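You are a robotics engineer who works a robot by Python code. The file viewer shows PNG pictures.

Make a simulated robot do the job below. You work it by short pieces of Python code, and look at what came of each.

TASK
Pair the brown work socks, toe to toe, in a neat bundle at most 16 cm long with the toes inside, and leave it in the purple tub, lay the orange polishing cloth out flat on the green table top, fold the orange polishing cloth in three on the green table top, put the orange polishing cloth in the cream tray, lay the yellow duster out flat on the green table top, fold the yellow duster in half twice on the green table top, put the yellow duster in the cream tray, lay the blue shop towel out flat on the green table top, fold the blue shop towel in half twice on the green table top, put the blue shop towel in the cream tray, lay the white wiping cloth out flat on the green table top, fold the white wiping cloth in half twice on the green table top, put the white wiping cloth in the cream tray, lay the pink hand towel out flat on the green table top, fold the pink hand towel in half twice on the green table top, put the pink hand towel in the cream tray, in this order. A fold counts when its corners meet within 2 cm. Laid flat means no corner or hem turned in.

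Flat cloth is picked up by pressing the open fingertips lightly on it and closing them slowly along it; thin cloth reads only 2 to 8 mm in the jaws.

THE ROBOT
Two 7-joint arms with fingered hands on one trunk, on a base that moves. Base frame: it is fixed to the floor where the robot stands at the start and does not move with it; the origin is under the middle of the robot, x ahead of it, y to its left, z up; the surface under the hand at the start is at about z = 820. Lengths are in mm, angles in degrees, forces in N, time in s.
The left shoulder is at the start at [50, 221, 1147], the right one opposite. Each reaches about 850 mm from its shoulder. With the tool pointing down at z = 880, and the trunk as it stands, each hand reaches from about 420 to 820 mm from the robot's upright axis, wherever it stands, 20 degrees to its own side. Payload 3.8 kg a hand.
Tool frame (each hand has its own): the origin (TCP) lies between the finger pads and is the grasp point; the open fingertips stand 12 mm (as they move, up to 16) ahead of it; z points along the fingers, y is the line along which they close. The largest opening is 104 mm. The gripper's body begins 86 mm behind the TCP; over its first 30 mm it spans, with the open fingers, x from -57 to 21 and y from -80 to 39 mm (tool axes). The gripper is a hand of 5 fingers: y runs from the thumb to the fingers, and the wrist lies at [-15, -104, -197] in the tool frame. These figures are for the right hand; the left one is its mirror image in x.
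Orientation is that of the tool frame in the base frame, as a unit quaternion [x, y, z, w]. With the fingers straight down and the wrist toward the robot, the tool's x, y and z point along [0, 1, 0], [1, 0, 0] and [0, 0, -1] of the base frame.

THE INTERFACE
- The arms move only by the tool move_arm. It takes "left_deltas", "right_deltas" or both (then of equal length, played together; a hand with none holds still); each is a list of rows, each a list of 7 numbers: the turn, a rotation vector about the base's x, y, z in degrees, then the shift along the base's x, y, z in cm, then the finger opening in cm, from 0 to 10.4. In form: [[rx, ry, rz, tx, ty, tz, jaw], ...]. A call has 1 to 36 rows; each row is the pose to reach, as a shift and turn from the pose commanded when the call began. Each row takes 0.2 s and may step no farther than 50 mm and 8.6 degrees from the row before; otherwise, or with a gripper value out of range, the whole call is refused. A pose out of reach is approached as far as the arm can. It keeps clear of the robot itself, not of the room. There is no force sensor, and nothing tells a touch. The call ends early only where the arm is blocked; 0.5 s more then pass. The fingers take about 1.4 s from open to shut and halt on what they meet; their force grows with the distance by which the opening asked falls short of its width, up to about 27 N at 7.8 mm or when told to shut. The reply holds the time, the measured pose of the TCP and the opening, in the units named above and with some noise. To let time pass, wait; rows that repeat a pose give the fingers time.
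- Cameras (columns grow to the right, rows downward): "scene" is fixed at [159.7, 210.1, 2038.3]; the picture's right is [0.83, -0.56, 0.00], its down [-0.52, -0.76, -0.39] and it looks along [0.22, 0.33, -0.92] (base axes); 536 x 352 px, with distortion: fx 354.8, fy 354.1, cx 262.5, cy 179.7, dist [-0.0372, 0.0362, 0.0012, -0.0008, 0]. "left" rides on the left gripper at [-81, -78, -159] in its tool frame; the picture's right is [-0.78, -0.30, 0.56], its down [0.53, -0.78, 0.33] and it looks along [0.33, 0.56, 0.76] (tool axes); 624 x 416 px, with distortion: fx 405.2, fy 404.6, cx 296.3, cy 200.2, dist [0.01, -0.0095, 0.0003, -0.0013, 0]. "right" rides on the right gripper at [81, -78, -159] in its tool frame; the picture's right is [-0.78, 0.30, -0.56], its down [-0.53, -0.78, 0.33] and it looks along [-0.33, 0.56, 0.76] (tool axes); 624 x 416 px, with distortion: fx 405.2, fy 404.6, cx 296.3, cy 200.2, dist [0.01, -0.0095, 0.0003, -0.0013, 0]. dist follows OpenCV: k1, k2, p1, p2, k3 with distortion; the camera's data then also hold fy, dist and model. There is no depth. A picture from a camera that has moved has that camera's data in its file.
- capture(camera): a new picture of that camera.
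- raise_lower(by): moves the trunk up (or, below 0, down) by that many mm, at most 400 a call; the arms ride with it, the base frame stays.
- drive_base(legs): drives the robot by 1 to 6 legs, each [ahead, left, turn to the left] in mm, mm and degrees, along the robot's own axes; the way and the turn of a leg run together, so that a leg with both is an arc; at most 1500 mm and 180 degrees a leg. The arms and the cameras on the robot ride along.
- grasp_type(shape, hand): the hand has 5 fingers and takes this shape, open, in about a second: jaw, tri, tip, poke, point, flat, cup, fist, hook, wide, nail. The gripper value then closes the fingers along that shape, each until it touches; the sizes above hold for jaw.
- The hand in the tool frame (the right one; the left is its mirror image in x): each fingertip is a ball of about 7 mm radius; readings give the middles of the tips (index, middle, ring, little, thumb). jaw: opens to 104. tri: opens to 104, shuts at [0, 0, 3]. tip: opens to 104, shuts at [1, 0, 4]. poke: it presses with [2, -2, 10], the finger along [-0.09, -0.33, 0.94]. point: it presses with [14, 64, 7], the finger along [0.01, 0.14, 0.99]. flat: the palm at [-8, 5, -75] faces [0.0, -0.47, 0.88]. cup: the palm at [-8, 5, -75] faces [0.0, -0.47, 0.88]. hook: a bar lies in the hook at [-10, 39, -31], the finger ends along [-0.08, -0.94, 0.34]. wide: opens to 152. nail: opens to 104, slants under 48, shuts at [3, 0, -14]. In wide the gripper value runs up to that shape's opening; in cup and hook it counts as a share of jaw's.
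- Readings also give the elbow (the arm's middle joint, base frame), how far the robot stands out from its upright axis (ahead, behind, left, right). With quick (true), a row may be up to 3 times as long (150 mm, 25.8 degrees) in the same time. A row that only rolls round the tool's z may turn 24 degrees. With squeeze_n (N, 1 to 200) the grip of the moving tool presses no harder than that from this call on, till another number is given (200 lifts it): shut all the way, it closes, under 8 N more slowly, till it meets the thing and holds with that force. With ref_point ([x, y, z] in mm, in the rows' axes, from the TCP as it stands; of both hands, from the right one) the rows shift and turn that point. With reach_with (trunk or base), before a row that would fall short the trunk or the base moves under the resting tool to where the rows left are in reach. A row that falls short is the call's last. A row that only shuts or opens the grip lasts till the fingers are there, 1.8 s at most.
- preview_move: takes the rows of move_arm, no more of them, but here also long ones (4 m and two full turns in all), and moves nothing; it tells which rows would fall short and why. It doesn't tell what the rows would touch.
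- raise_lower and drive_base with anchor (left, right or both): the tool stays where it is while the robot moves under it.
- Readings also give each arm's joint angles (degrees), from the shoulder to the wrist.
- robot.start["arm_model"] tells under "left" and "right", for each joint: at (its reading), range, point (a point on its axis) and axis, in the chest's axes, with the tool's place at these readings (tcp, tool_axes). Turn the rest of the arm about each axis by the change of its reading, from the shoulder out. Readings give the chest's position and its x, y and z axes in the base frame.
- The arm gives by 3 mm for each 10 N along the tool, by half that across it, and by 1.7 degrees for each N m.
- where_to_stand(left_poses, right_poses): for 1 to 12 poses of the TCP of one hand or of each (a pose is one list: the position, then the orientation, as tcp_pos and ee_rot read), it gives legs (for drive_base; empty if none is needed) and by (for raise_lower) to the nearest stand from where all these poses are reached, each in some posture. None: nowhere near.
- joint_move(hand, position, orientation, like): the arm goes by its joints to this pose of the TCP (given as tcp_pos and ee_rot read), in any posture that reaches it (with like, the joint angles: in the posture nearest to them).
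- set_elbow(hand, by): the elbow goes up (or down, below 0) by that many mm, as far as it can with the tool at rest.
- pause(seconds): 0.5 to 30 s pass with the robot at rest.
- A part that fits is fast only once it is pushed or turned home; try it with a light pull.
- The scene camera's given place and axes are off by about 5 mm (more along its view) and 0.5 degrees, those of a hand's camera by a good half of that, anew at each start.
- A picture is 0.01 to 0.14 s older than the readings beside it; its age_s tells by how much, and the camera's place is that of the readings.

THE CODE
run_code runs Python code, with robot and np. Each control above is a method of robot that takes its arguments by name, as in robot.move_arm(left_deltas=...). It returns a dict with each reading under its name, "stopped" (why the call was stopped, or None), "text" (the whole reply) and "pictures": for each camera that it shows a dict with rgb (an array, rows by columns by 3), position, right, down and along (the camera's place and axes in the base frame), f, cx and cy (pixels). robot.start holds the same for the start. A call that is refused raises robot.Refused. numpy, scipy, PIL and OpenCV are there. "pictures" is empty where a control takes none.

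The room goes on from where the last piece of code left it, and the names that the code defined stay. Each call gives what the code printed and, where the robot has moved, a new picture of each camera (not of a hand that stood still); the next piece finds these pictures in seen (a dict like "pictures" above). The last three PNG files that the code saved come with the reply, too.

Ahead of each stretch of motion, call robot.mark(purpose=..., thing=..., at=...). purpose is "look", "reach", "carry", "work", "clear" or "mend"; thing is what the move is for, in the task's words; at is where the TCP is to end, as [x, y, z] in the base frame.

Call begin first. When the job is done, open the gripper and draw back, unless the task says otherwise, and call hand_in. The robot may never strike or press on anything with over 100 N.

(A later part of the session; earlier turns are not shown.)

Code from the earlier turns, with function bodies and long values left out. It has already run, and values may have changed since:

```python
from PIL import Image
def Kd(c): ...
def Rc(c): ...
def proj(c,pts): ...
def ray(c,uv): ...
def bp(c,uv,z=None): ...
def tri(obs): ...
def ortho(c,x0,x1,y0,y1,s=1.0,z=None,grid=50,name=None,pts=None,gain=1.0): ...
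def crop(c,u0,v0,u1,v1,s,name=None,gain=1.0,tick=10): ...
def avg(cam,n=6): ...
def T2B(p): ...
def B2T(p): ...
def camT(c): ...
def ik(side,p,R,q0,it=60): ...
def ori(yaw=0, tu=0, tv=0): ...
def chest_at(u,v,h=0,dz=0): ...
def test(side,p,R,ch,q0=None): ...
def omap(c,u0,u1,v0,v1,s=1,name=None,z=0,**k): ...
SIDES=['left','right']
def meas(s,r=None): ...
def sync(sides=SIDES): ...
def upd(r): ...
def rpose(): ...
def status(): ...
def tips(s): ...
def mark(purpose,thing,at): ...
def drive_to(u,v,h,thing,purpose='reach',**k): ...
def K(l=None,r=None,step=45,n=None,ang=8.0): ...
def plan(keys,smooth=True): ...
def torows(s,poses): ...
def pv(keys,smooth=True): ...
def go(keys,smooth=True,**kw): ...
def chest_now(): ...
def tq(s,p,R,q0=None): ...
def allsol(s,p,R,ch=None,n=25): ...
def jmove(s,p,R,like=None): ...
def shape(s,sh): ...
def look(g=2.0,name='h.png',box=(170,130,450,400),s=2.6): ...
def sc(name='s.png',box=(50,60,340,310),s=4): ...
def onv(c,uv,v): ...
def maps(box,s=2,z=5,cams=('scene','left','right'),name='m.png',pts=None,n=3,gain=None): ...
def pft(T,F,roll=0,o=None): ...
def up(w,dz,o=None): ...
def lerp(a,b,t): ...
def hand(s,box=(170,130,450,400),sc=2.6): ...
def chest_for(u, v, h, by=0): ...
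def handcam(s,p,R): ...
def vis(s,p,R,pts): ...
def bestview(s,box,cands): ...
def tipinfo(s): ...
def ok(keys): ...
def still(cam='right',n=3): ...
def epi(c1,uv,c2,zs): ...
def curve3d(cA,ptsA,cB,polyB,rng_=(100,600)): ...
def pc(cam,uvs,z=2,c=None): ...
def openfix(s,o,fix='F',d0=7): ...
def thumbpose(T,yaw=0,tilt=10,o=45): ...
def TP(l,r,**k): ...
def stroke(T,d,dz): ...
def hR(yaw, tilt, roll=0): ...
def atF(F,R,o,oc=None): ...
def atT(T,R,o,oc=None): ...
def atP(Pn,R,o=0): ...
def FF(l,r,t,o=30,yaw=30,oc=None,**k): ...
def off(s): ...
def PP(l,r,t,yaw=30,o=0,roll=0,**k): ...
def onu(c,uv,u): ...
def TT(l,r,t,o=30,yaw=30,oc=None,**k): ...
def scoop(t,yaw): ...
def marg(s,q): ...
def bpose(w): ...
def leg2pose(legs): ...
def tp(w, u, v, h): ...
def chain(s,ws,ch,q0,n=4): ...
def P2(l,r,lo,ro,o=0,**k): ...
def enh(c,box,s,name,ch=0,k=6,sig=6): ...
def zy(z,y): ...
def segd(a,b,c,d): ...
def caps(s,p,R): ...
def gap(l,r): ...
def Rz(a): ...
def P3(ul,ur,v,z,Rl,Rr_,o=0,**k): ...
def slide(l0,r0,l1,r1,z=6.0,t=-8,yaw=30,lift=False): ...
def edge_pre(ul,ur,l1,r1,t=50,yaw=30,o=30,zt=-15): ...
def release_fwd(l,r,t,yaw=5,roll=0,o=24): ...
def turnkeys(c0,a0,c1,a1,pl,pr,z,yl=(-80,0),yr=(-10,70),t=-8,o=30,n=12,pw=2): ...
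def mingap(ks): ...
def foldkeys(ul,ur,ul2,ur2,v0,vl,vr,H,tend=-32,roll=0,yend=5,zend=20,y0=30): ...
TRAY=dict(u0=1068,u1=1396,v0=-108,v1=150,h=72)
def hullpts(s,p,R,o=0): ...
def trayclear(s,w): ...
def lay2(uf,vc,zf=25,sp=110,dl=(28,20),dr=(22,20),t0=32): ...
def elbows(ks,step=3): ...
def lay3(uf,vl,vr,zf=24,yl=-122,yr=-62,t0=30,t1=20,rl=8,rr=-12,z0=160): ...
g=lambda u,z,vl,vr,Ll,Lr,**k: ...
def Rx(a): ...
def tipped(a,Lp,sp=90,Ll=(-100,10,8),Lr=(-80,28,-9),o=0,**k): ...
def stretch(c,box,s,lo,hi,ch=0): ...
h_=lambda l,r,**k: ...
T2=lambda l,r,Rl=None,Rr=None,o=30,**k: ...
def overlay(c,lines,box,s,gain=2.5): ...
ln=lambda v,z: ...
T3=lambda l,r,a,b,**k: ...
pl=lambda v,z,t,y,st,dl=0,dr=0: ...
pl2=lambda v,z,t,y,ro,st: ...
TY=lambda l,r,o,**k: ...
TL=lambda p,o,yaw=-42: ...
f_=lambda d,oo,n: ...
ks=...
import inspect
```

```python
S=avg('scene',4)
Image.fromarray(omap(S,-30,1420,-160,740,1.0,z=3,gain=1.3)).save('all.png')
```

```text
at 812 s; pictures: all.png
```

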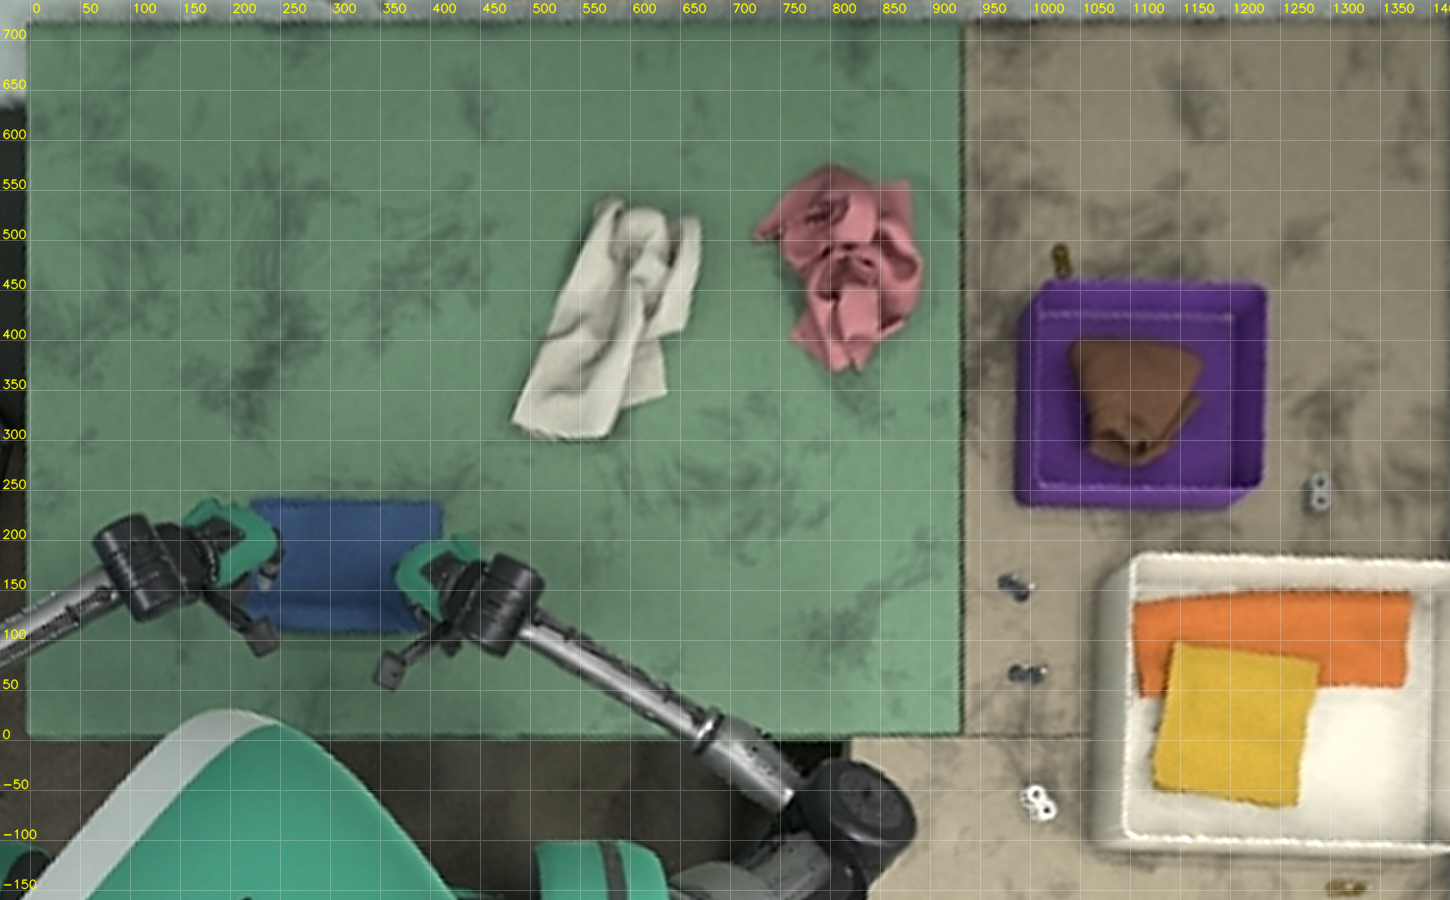

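```python
cs=maps((180,440,70,270),s=3,z=6)
Image.fromarray(np.hstack([crop(cs[c],0,0,624,416,1.4,gain=2,tick=0) for c in SIDES])).save('h.png')
```

```text
at 812 s; pictures: m.png, h.png
```

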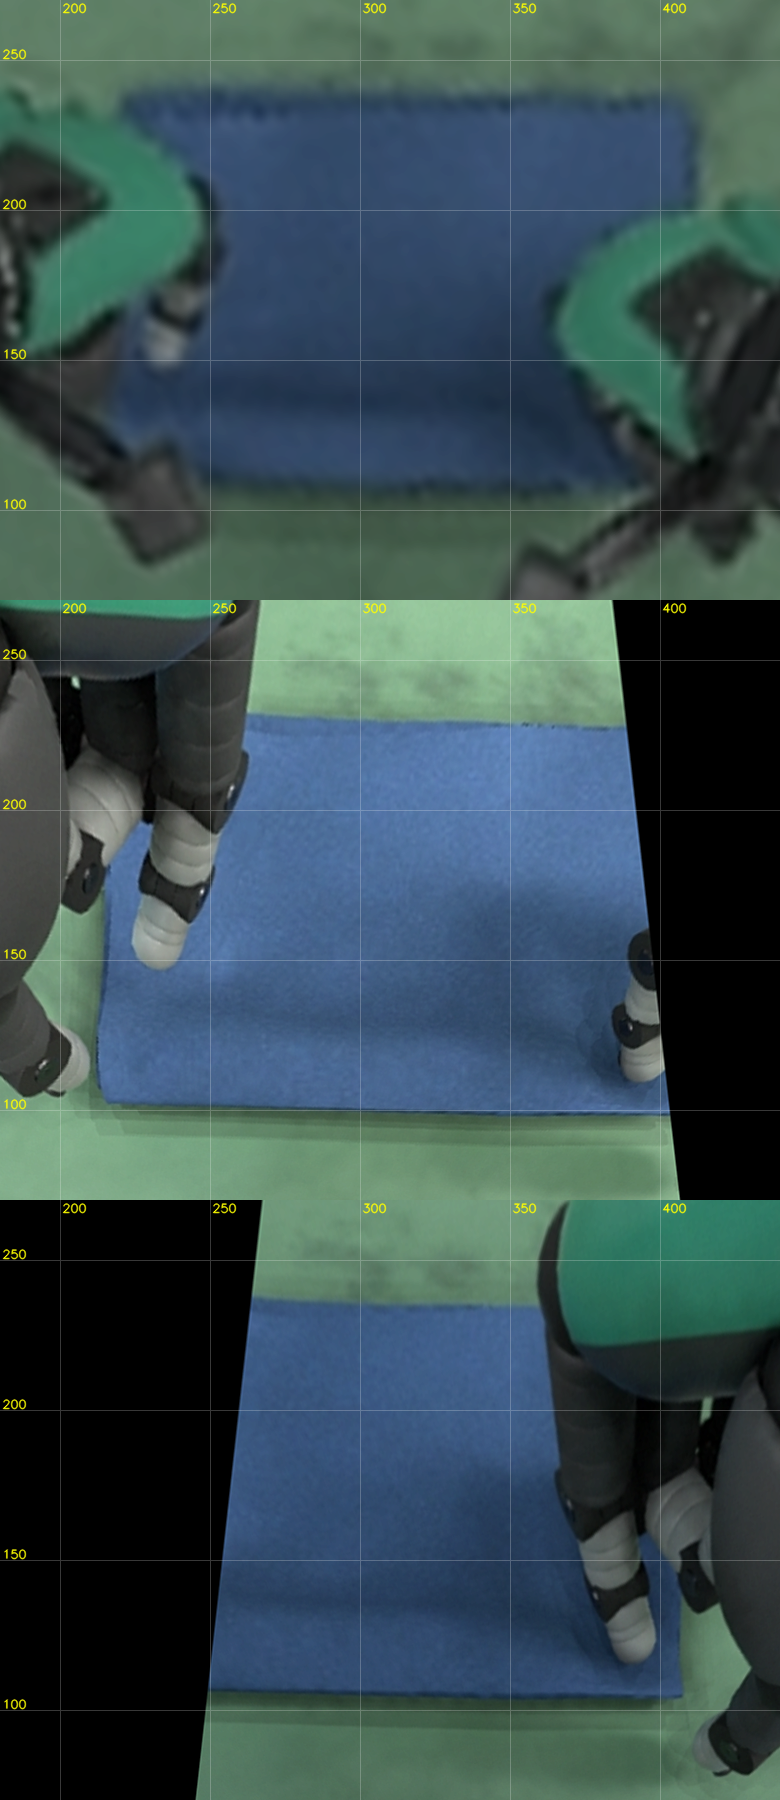

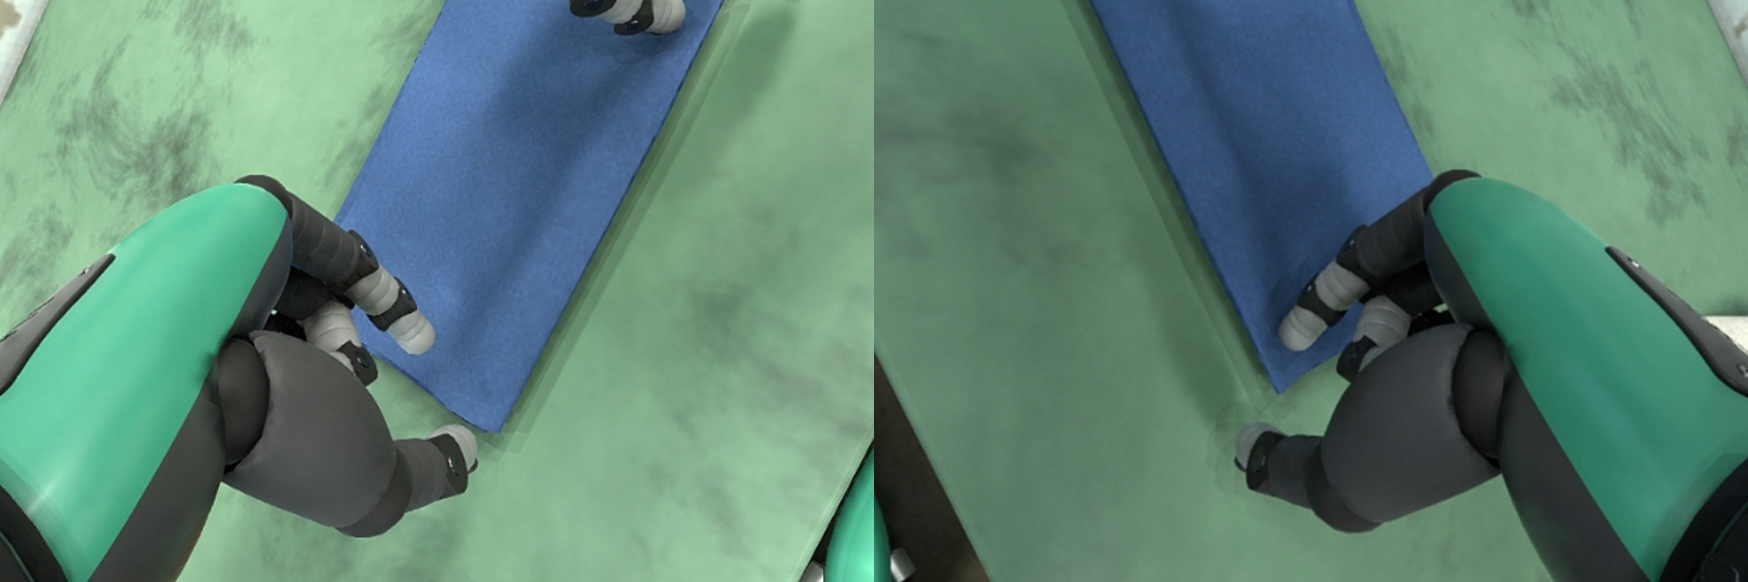

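```python
print(TRAY)
ul,ur=244,378
for yaw,t,roll in [(30,-8,0),(25,-8,0),(8,50,12),(10,50,10),(12,50,6),(15,50,4),(15,50,0),(20,50,0)]:
    l=atP((ul,-8,3),hR(-yaw,t,roll));r=atP((ur,-8,3),hR(yaw,t,-roll))
    print(yaw,t,roll,gap(l,r)[0],tq('left',l[0],l[1])[:3],tq('right',r[0],r[1])[:3])
ch=chest_for(591,-260,-80,25)
for (u,z) in [(1310,175),(1310,135),(1250,85),(1200,30)]:
  for Ll,Lr in [((-97,10,4),(-83,31,1)),((-97,14,4),(-83,28,1)),((-100,14,6),(-80,24,-2)),((-104,12,6),(-78,21,-2))]:
    l=atP((u,90,z),hR(*Ll));r=atP((u,-42,z),hR(*Lr))
    print(u,z,Ll,Lr,gap(l,r)[0],trayclear('left',l[:2]),trayclear('right',r[:2]),[ (test(s,w[0],w[1],ch)[1:3],test(s,w[0],w[1],ch)[3][2]) for s,w in (('left',l),('right',r))])
```

```text
{'u0': 1068, 'u1': 1396, 'v0': -108, 'v1': 150, 'h': 72}
30 -8 0 (-2, 'cam', 'cam') (array([ 31.,  49., -71., 132.,  20., -72.,  49.]), np.float64(0.0), np.float64(0.0)) (array([ 26.,  51., -66., 133.,  20., -71.,  45.]), np.float64(0.0), np.float64(0.0))
25 -8 0 (-19, 'cam', 'cam') (array([ 31.,  48., -71., 132.,  17., -74.,  54.]), np.float64(0.0), np.float64(0.0)) (array([ 25.,  50., -66., 133.,  17., -73.,  50.]), np.float64(0.0), np.float64(0.0))
8 50 12 (46, 'cam', 'cam') (array([ -7.,  49., -67., 116., -96., -57., 123.]), np.float64(0.0), np.float64(0.0)) (array([-11.,  50., -63., 117., -98., -55., 126.]), np.float64(0.0), np.float64(0.0))
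10 50 10 (47, 'cam', 'cam') (array([ -7.,  49., -67., 117., -96., -57., 122.]), np.float64(0.0), np.float64(0.0)) (array([-11.,  50., -63., 117., -98., -54., 125.]), np.float64(0.0), np.float64(0.0))
12 50 6 (35, 'cam', 'cam') (array([ -7.,  48., -68., 117., -94., -58., 118.]), np.float64(0.0), np.float64(0.0)) (array([-11.,  49., -63., 117., -97., -55., 120.]), np.float64(0.0), np.float64(0.0))
15 50 4 (43, 'cam', 'cam') (array([ -7.,  49., -68., 117., -95., -56., 117.]), np.float64(0.0), np.float64(0.0)) (array([-11.,  50., -63., 118., -97., -54., 120.]), np.float64(0.0), np.float64(0.0))
15 50 0 (17, 'cam', 'cam') (array([ -7.,  47., -69., 117., -93., -60., 112.]), np.float64(0.0), np.float64(0.0)) (array([-11.,  48., -64., 117., -96., -57., 114.]), np.float64(0.0), np.float64(0.0))
20 50 0 (53, 'cam', 'cam') (array([ -6.,  50., -68., 117., -95., -55., 116.]), np.float64(0.0), np.float64(0.0)) (array([-11.,  51., -63., 118., -98., -52., 118.]), np.float64(0.0), np.float64(0.0))
1310 175 (-97, 10, 4) (-83, 31, 1) (23, 'cam', 'cam') (65, 2) (84, 8) [((np.float64(0.0), np.float64(0.0)), np.float64(291.0)), ((np.float64(0.0), np.float64(0.0)), np.float64(274.0))]
1310 175 (-97, 14, 4) (-83, 28, 1) (2, 'cam', 'cam') (68, 2) (82, 8) [((np.float64(0.0), np.float64(0.0)), np.float64(268.0)), ((np.float64(0.0), np.float64(0.0)), np.float64(286.0))]
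1310 175 (-100, 14, 6) (-80, 24, -2) (4, 'cam', 'cam') (67, 10) (77, 8) [((np.float64(0.0), np.float64(0.0)), np.float64(279.0)), ((np.float64(0.0), np.float64(0.0)), np.float64(295.0))]
1310 175 (-104, 12, 6) (-78, 21, -2) (11, 'cam', 'cam') (61, 10) (74, 8) [((np.float64(0.0), np.float64(0.0)), np.float64(309.0)), ((np.float64(0.0), np.float64(0.0)), np.float64(307.0))]
1310 135 (-97, 10, 4) (-83, 31, 1) (23, 'cam', 'cam') (65, 2) (81, 3) [((np.float64(0.0), np.float64(0.0)), np.float64(274.0)), ((np.float64(0.0), np.float64(0.0)), np.float64(258.0))]
1310 135 (-97, 14, 4) (-83, 28, 1) (2, 'cam', 'cam') (68, 2) (82, 3) [((np.float64(0.0), np.float64(0.0)), np.float64(252.0)), ((np.float64(0.0), np.float64(0.0)), np.float64(270.0))]
1310 135 (-100, 14, 6) (-80, 24, -2) (4, 'cam', 'cam') (67, 10) (77, 8) [((np.float64(0.0), np.float64(0.0)), np.float64(264.0)), ((np.float64(0.0), np.float64(0.0)), np.float64(276.0))]
1310 135 (-104, 12, 6) (-78, 21, -2) (11, 'cam', 'cam') (61, 10) (74, 8) [((np.float64(0.0), np.float64(0.0)), np.float64(296.0)), ((np.float64(0.0), np.float64(0.0)), np.float64(288.0))]
1250 85 (-97, 10, 4) (-83, 31, 1) (23, 'cam', 'cam') (46, 8) (56, 9) [((np.float64(0.0), np.float64(0.0)), np.float64(193.0)), ((np.float64(0.0), np.float64(0.0)), np.float64(195.0))]
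1250 85 (-97, 14, 4) (-83, 28, 1) (2, 'cam', 'cam') (47, 8) (56, 9) [((np.float64(0.0), np.float64(0.0)), np.float64(180.0)), ((np.float64(0.0), np.float64(0.0)), np.float64(204.0))]
1250 85 (-100, 14, 6) (-80, 24, -2) (4, 'cam', 'cam') (46, 8) (53, 9) [((np.float64(0.0), np.float64(0.0)), np.float64(186.0)), ((np.float64(0.0), np.float64(0.0)), np.float64(209.0))]
1250 85 (-104, 12, 6) (-78, 21, -2) (11, 'cam', 'cam') (47, 8) (53, 9) [((np.float64(0.0), np.float64(0.0)), np.float64(199.0)), ((np.float64(0.0), np.float64(0.0)), np.float64(220.0))]
1200 30 (-97, 10, 4) (-83, 31, 1) (23, 'cam', 'cam') (3, 9) (9, 12) [((np.float64(0.0), np.float64(0.0)), np.float64(148.0)), ((np.float64(0.0), np.float64(0.0)), np.float64(151.0))]
1200 30 (-97, 14, 4) (-83, 28, 1) (2, 'cam', 'cam') (3, 9) (12, 9) [((np.float64(0.0), np.float64(0.0)), np.float64(138.0)), ((np.float64(0.0), np.float64(0.0)), np.float64(158.0))]
1200 30 (-100, 14, 6) (-80, 24, -2) (4, 'cam', 'cam') (3, 9) (10, 9) [((np.float64(0.0), np.float64(0.0)), np.float64(143.0)), ((np.float64(0.0), np.float64(0.0)), np.float64(159.0))]
1200 30 (-104, 12, 6) (-78, 21, -2) (11, 'cam', 'cam') (4, 9) (11, 9) [((np.float64(0.0), np.float64(0.0)), np.float64(152.0)), ((np.float64(0.0), np.float64(0.0)), np.float64(168.0))]
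at 812 s; pictures: none, as the robot has not moved
```

```python
mark('reach','blue shop towel',(384,138,34))
ks=[K(l=atF((238,137,40),hR(-34,-8),30),r=atF((388,118,30),hR(34,-8),30),n=2),FF((238,140,32),(384,138,32),-8,yaw=34,n=3)]
print(mingap(ks),ok(ks))
go(ks)
import time; time.sleep(2.0)
cs=maps((180,440,70,270),s=3,z=6)
Image.fromarray(np.hstack([crop(cs[c],0,0,624,416,1.4,gain=2,tick=0) for c in SIDES])).save('h.png')
```

```text
((48, 'cam', 'cam'), 4) True
at 814 s; pictures: scene, right, left, m.png, h.png
```

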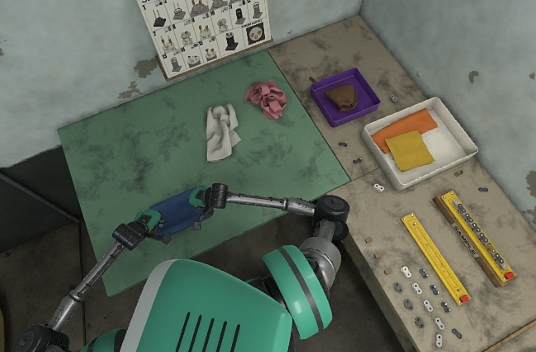

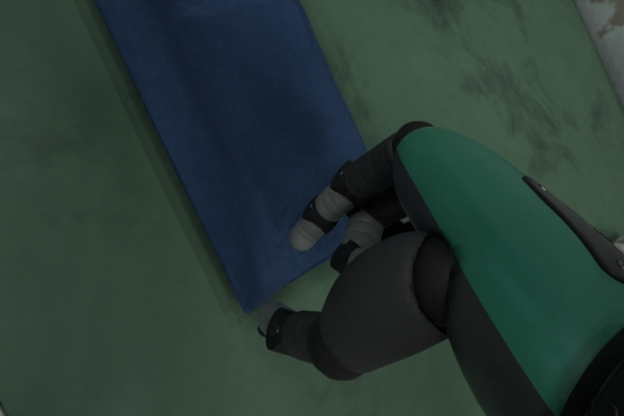

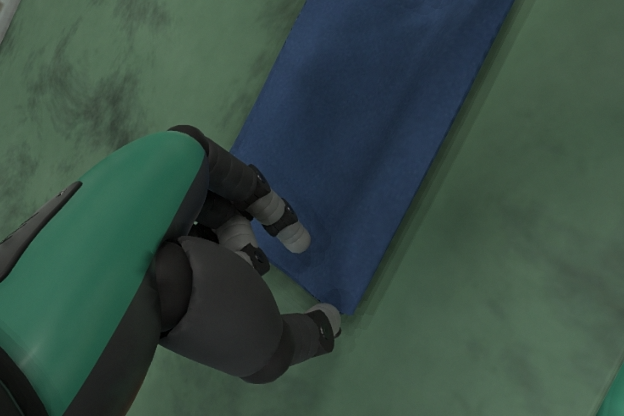

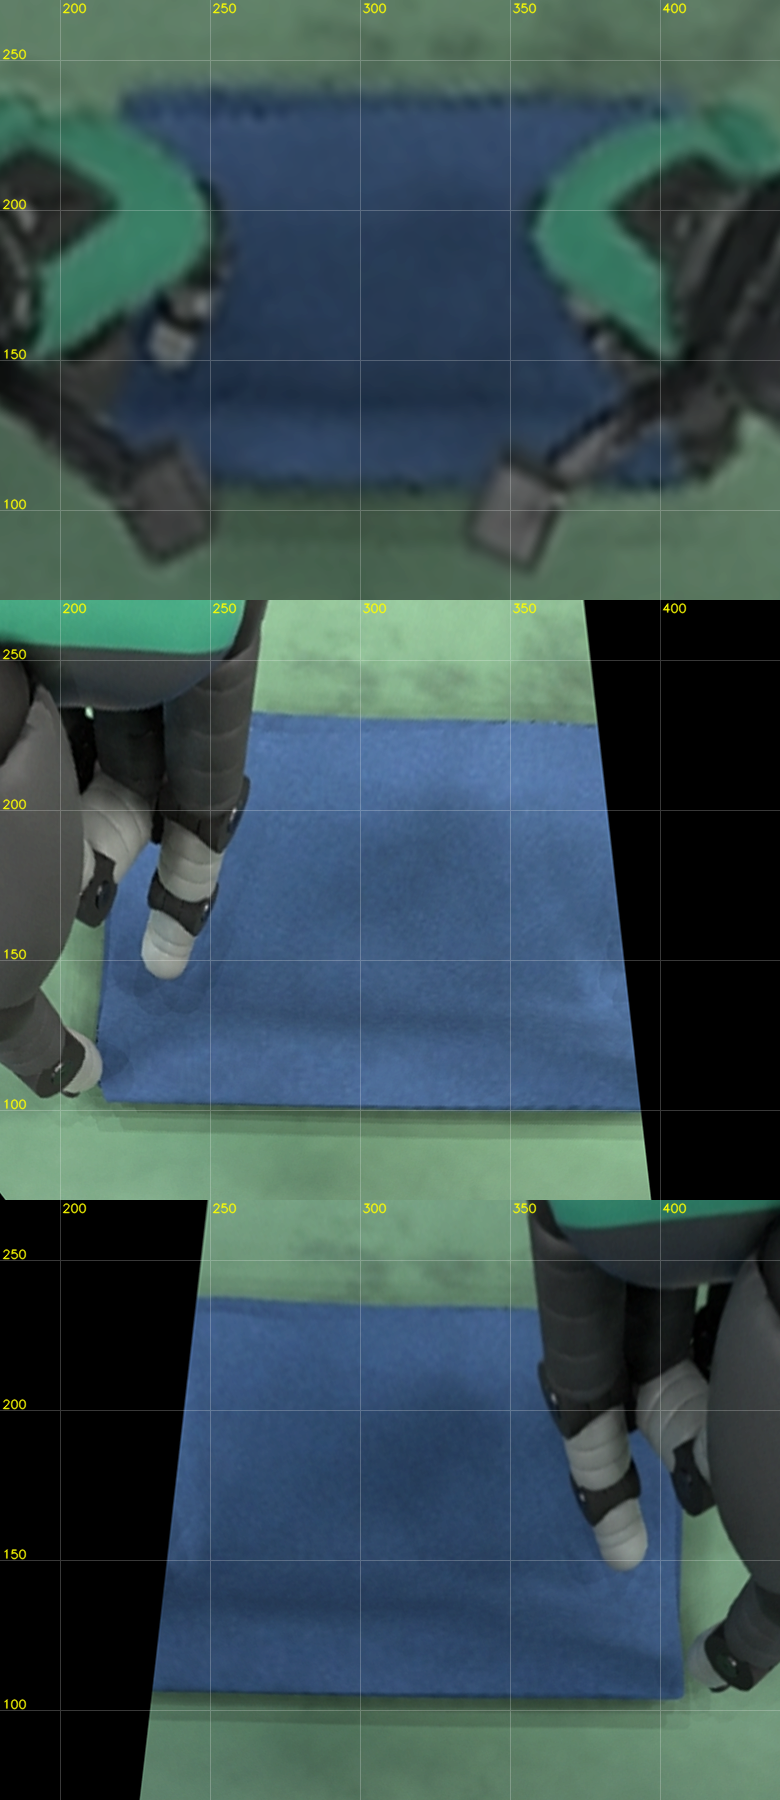

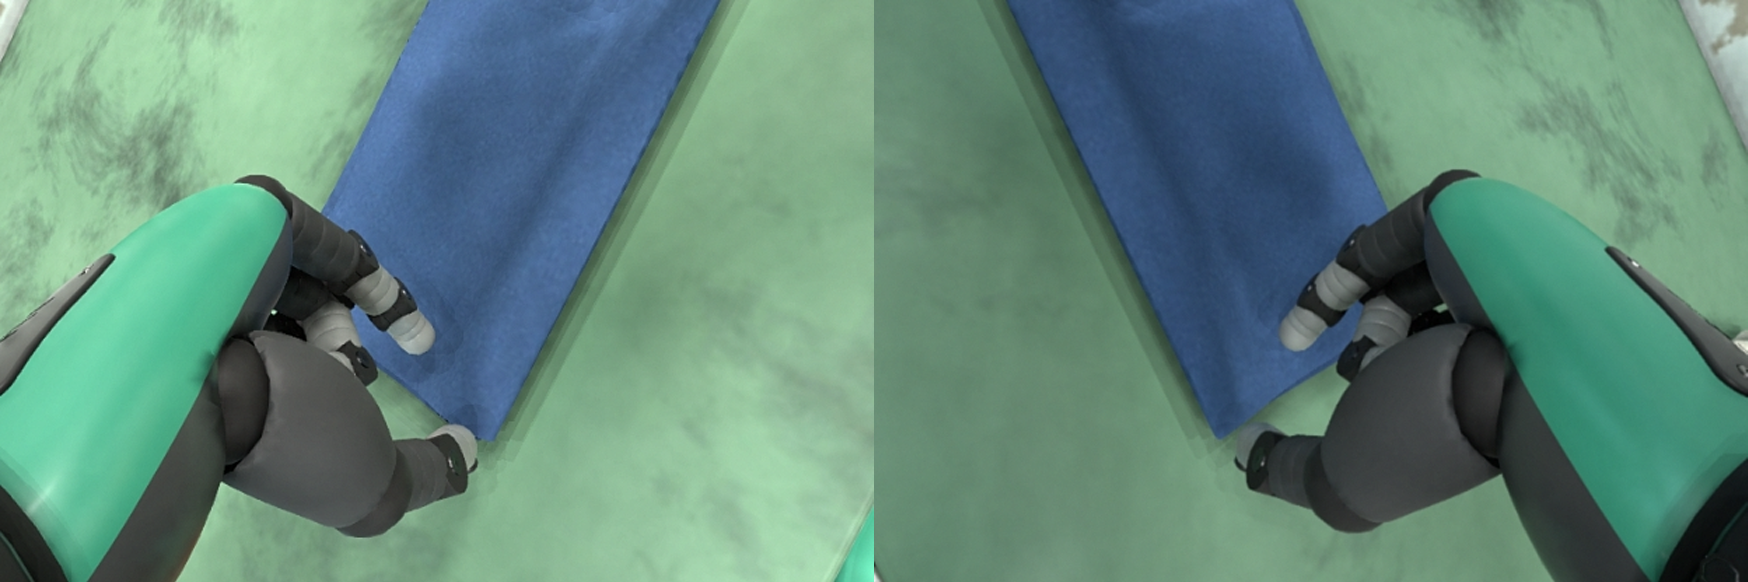

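```python
mark('work','blue shop towel',(395,-4,18))
f=lambda l,r,z,**k:FF((*l,z),(*r,z),-8,yaw=34,o=42,**k)
l0,r0=(240,139),(382,137); l1,r1=(240,14),(382,13)
ks=[f(l0,r0,18,n=2),f(l0,r0,9.0,step=4.1),f(l0,r0,9.0,n=1),f(l1,r1,9.0,step=10),f(l1,r1,9.0,n=1)]
print(mingap(ks),ok(ks))
go(ks)
for s in SIDES: tipinfo(s)
cs=maps((180,440,-50,150),s=3,z=6)
Image.fromarray(np.hstack([crop(cs[c],0,0,624,416,1.4,gain=2,tick=0) for c in SIDES])).save('h.png')
```

```text
((50, 'cam', 'cam'), 0) True
left open 43.4 err [0.8 0.6 0.9] tool [[-0.8, 28.4, 3.7], [-0.4, -28.7, 3.4]] F,T [[241.7, 14.5, 10.4], [209.7, -32.1, 18.2]]
right open 42.5 err [0.3 0.1 1.5] tool [[0.5, 26.8, 2.9], [-0.7, -29.2, 2.8]] F,T [[382.5, 12.1, 11.9], [414.4, -33.4, 19.6]]
at 818 s; pictures: scene, right, left, m.png, h.png
```

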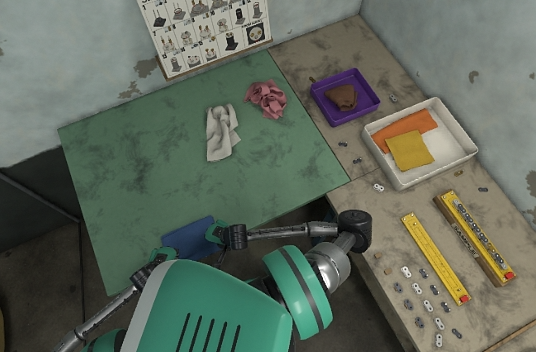

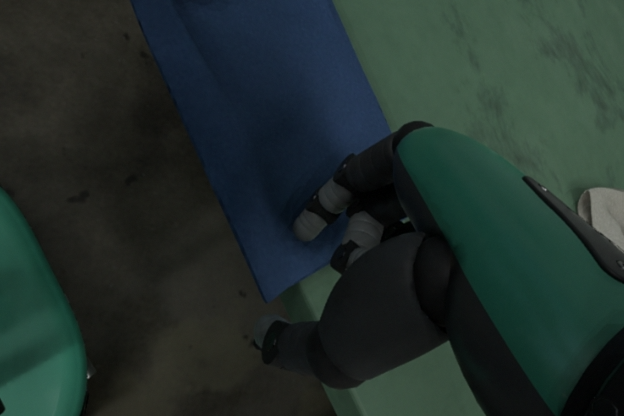

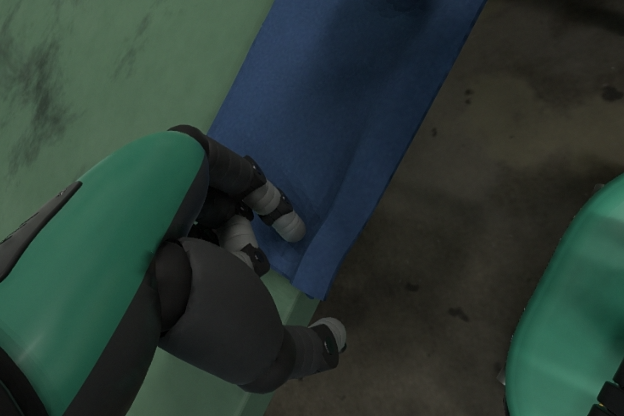

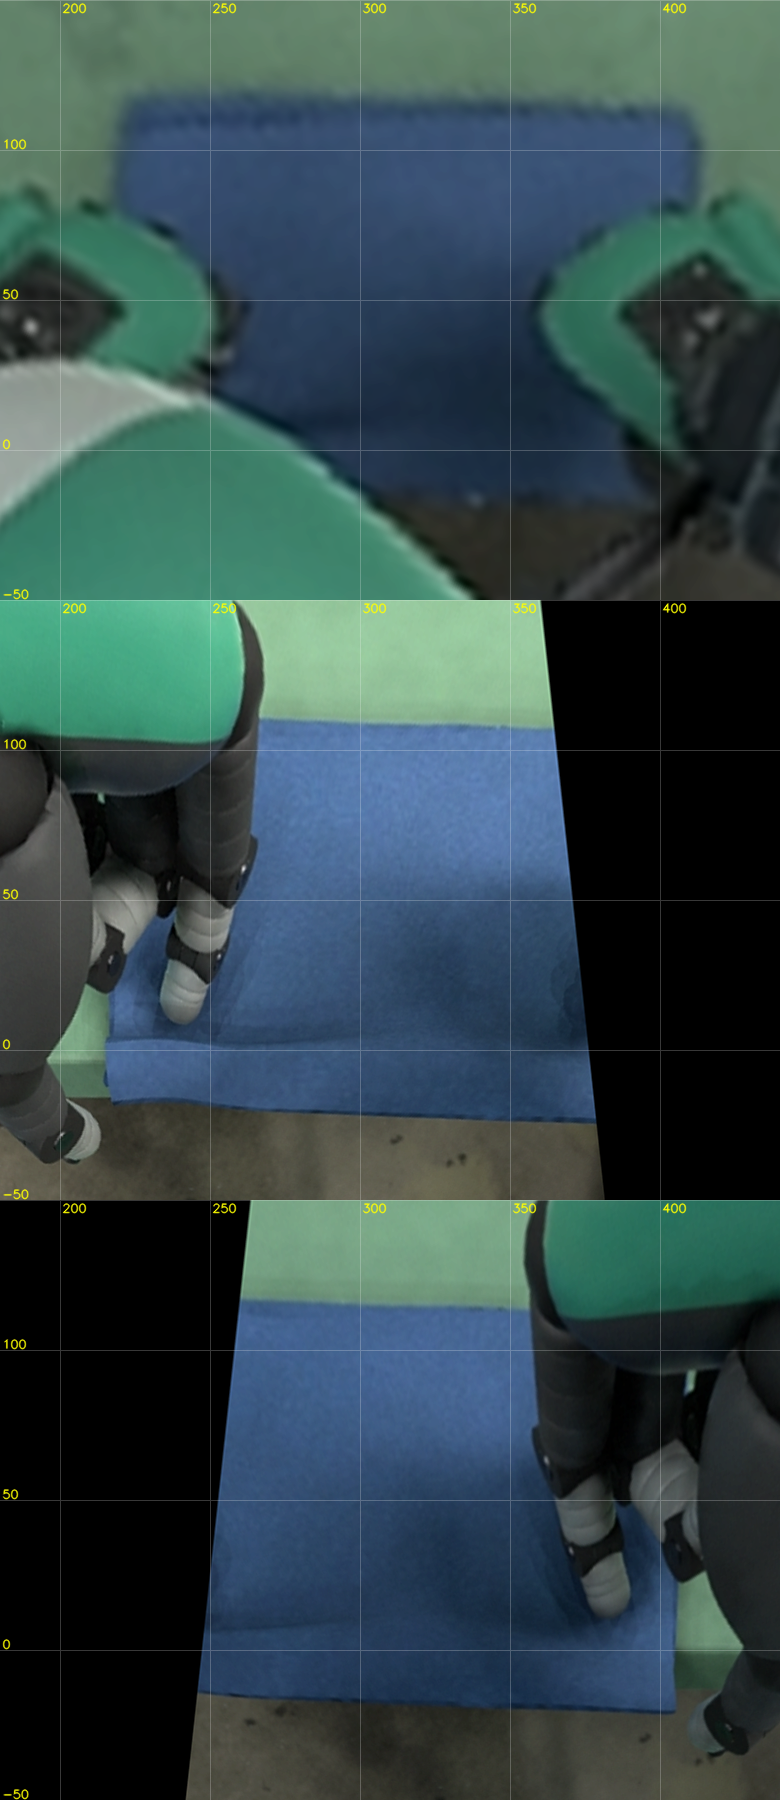

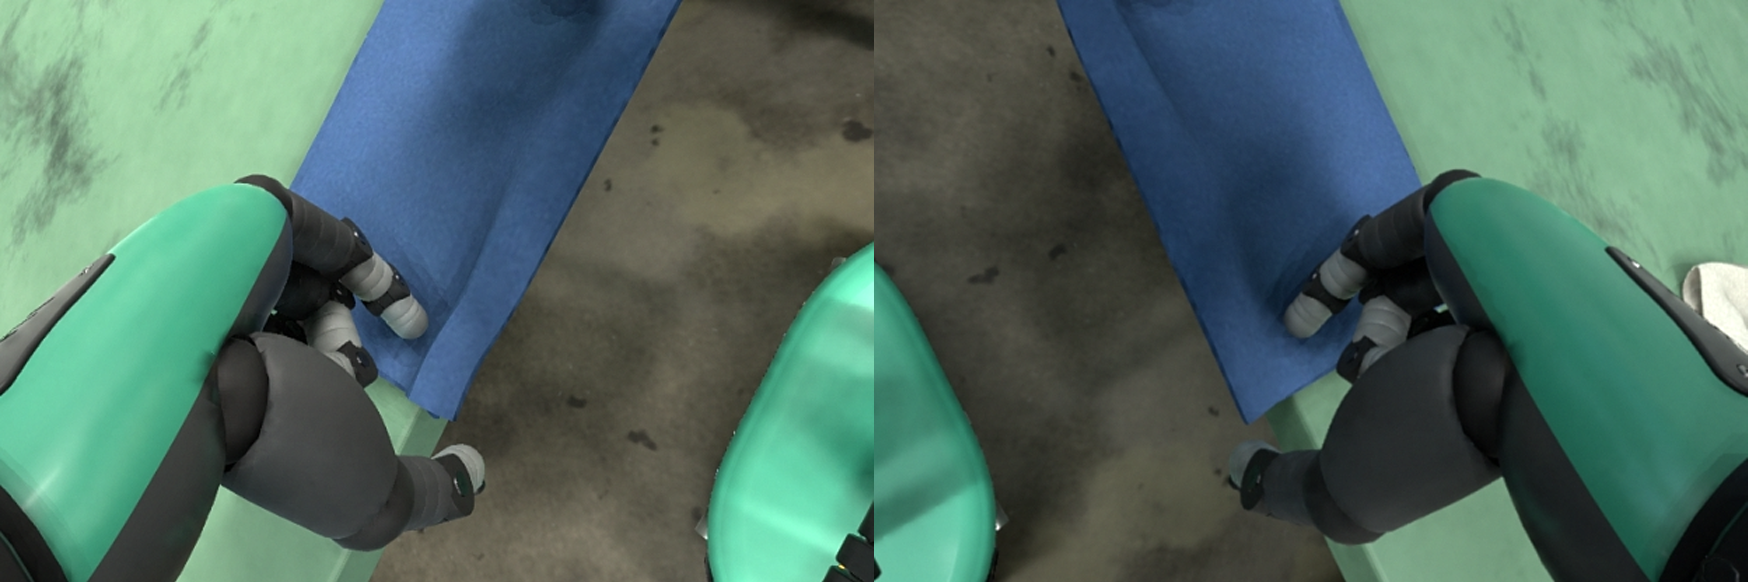

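```python
S=avg('scene',10);L=avg('left',6);Rr=avg('right',6)
a=omap(S,200,430,70,140,6,z=5,gain=2.0)
b=omap(L,200,430,70,140,6,z=5,gain=2.6)
c=omap(Rr,200,430,70,140,6,z=5,gain=3.0)
Image.fromarray(np.vstack([a,b,c])).save('m.png')
crop(L,230,200,380,330,6,'h.png',gain=2.8)
```

```text
at 818 s; pictures: m.png, h.png
```

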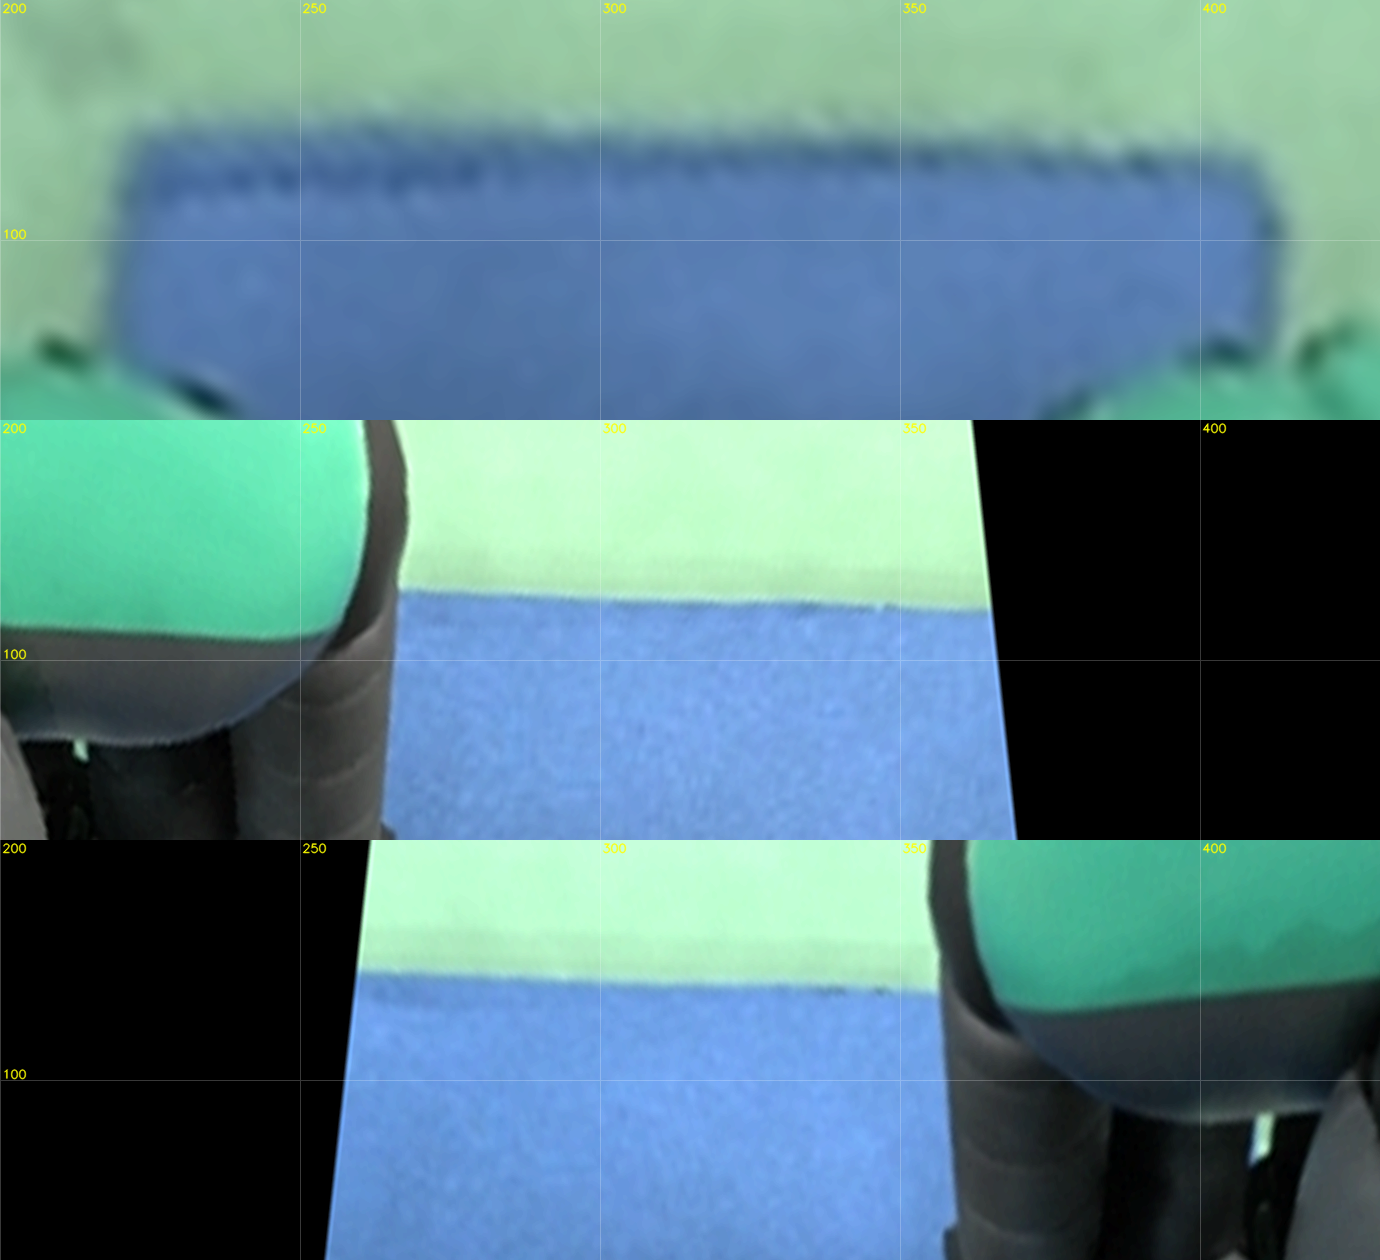

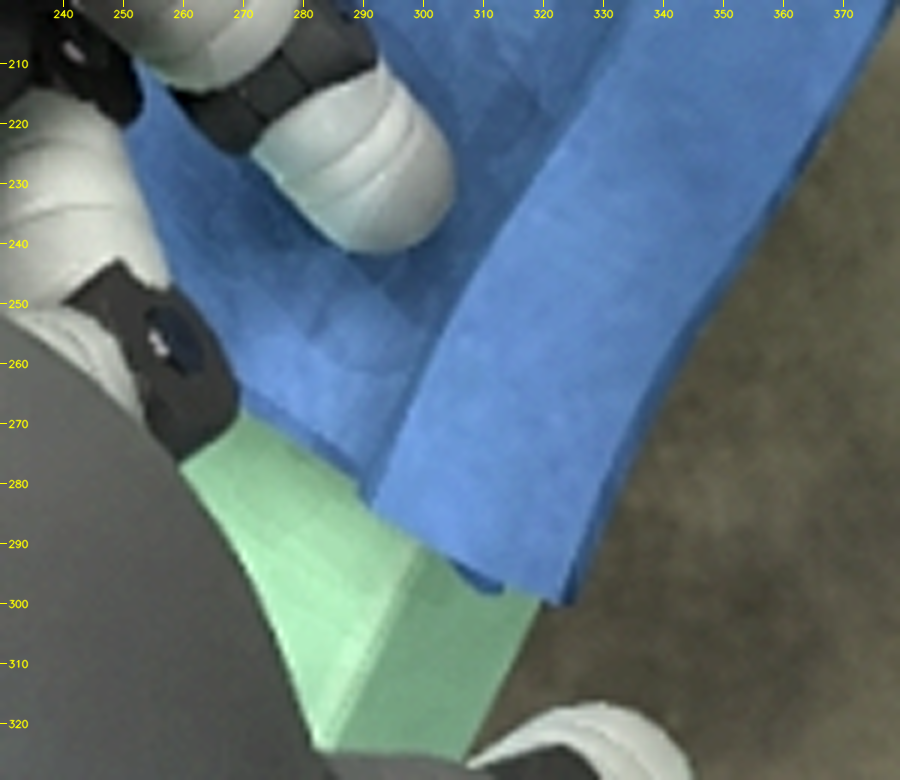

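```python
ul,ur=250,371
def FR(l,r,t,yaw,roll,o,**k): return K(l=atF(l,hR(-yaw,t,roll),o),r=atF(r,hR(yaw,t,-roll),o),**k)
def TR(l,r,t,yaw,roll,o,**k): return K(l=atT(l,hR(-yaw,t,roll),o),r=atT(r,hR(yaw,t,-roll),o),**k)
mark('reach','blue shop towel',(ur,8,8))
ks=[f((240,7),(382,8),9.0,n=2),FR((241,8,29),(381,8,29),-2,34,0,42,n=3),
    FR((246,-2,33),(375,-2,33),33,22,4,44,n=5),
    TR((ul-9,-38,-18),(ur+9,-38,-18),50,13,8,46,n=3),
    TR((ul-2,-11,-18),(ur+2,-11,-18),50,13,8,46,n=3)]
print(mingap(ks),ok(ks),elbows(ks))
go(ks)
for s in SIDES: tipinfo(s)
Image.fromarray(np.hstack([crop(avg(c,3),0,0,624,416,1.4,gain=2.3,tick=0) for c in SIDES])).save('h.png')
```

```text
((37, 'cam', 'cam'), 15) True {'left': [251, 255, 260, 244, 208, 201, 201], 'right': [246, 255, 268, 252, 214, 207, 207]}
left open 44.2 err [ 0.1 -1.6 -1. ] tool [[0.3, 29.5, 4.3], [0.4, -31.4, 3.2]] F,T [[256.9, 25.8, 25.6], [247.6, -13.3, -20.3]]
right open 43.2 err [ 1.5 -0.3 -0. ] tool [[-0.4, 29.3, 3.8], [-0.2, -30.3, 2.3]] F,T [[366.2, 26.6, 26.8], [374.7, -11.9, -17.9]]
at 822 s; pictures: scene, right, left, h.png
```

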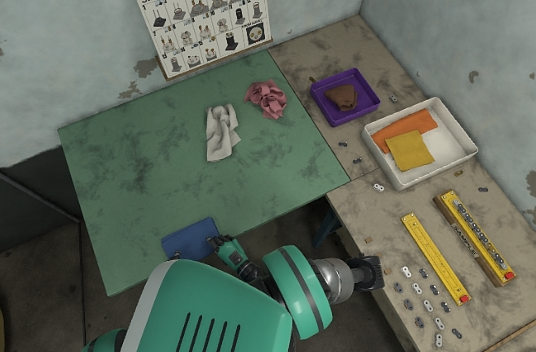

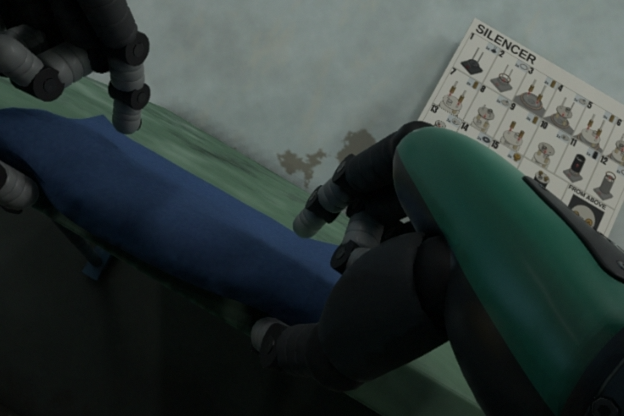

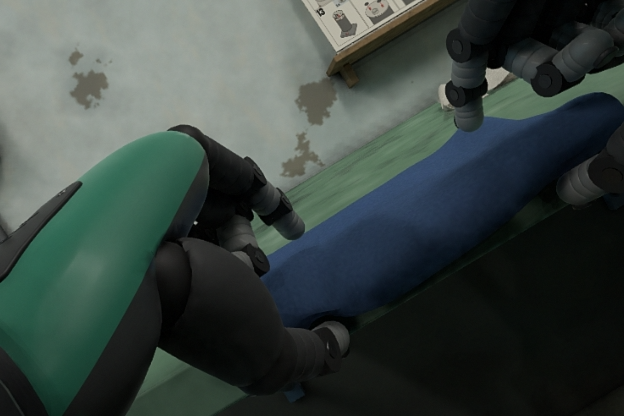

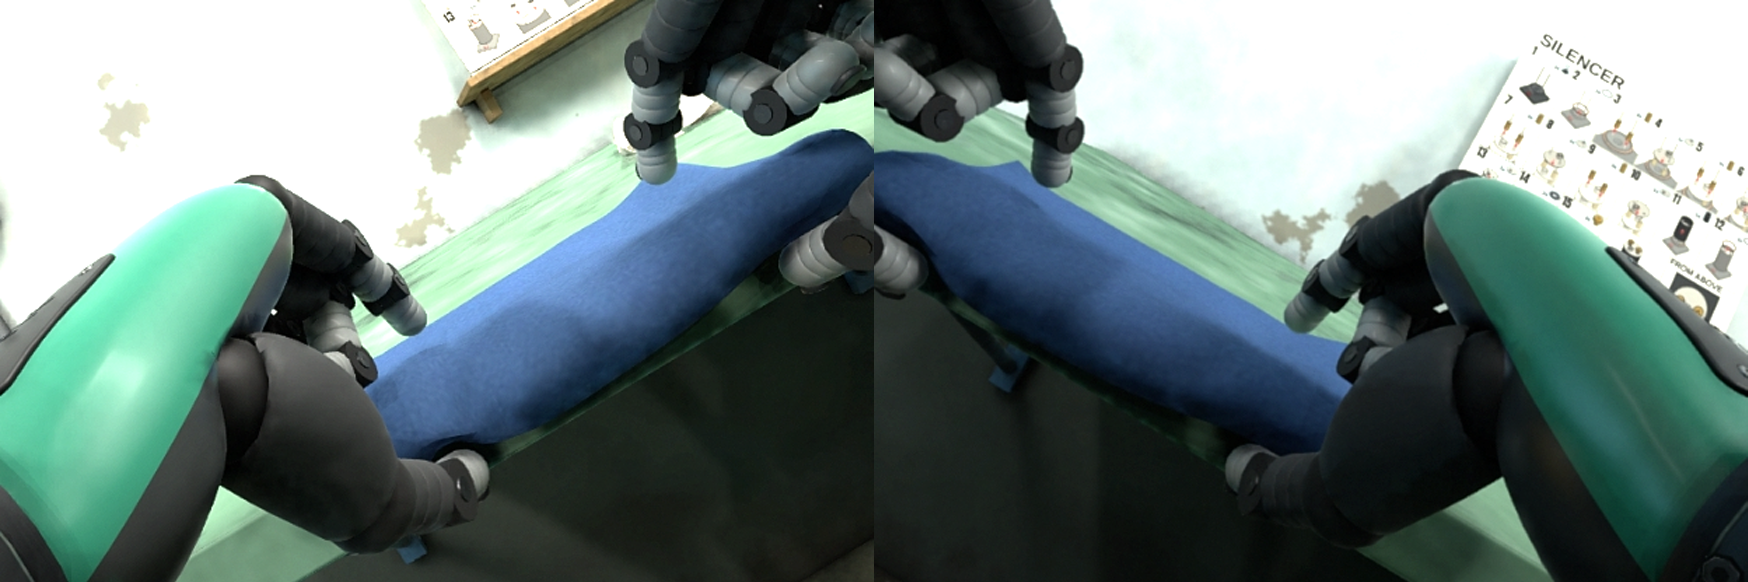

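```python
ks=[TR((ul-2,-8.5,-12),(ur,-9.5,-12),50,13,8,42,n=1),TR((ul-2,-8,-2),(ur,-9,-2),50,13,8,32,n=3)]
go(ks)
for s in SIDES: tipinfo(s)
Image.fromarray(np.hstack([crop(avg(c,3),0,0,624,416,1.4,gain=2.6,tick=0) for c in SIDES])).save('h.png')
```

```text
left open 31.2 err [-1.1 -0.6  0. ] tool [[-0.8, 16.2, 3.4], [-0.3, -19.1, 0.6]] F,T [[253.5, 16.1, 27.8], [247.0, -7.9, 2.6]]
right open 32.7 err [-0.1 -0.3 -0.6] tool [[-1.0, 21.6, 2.9], [0.9, -23.6, 4.0]] F,T [[365.5, 19.0, 31.5], [369.7, -9.2, -3.6]]
at 824 s; pictures: scene, right, left, h.png
```

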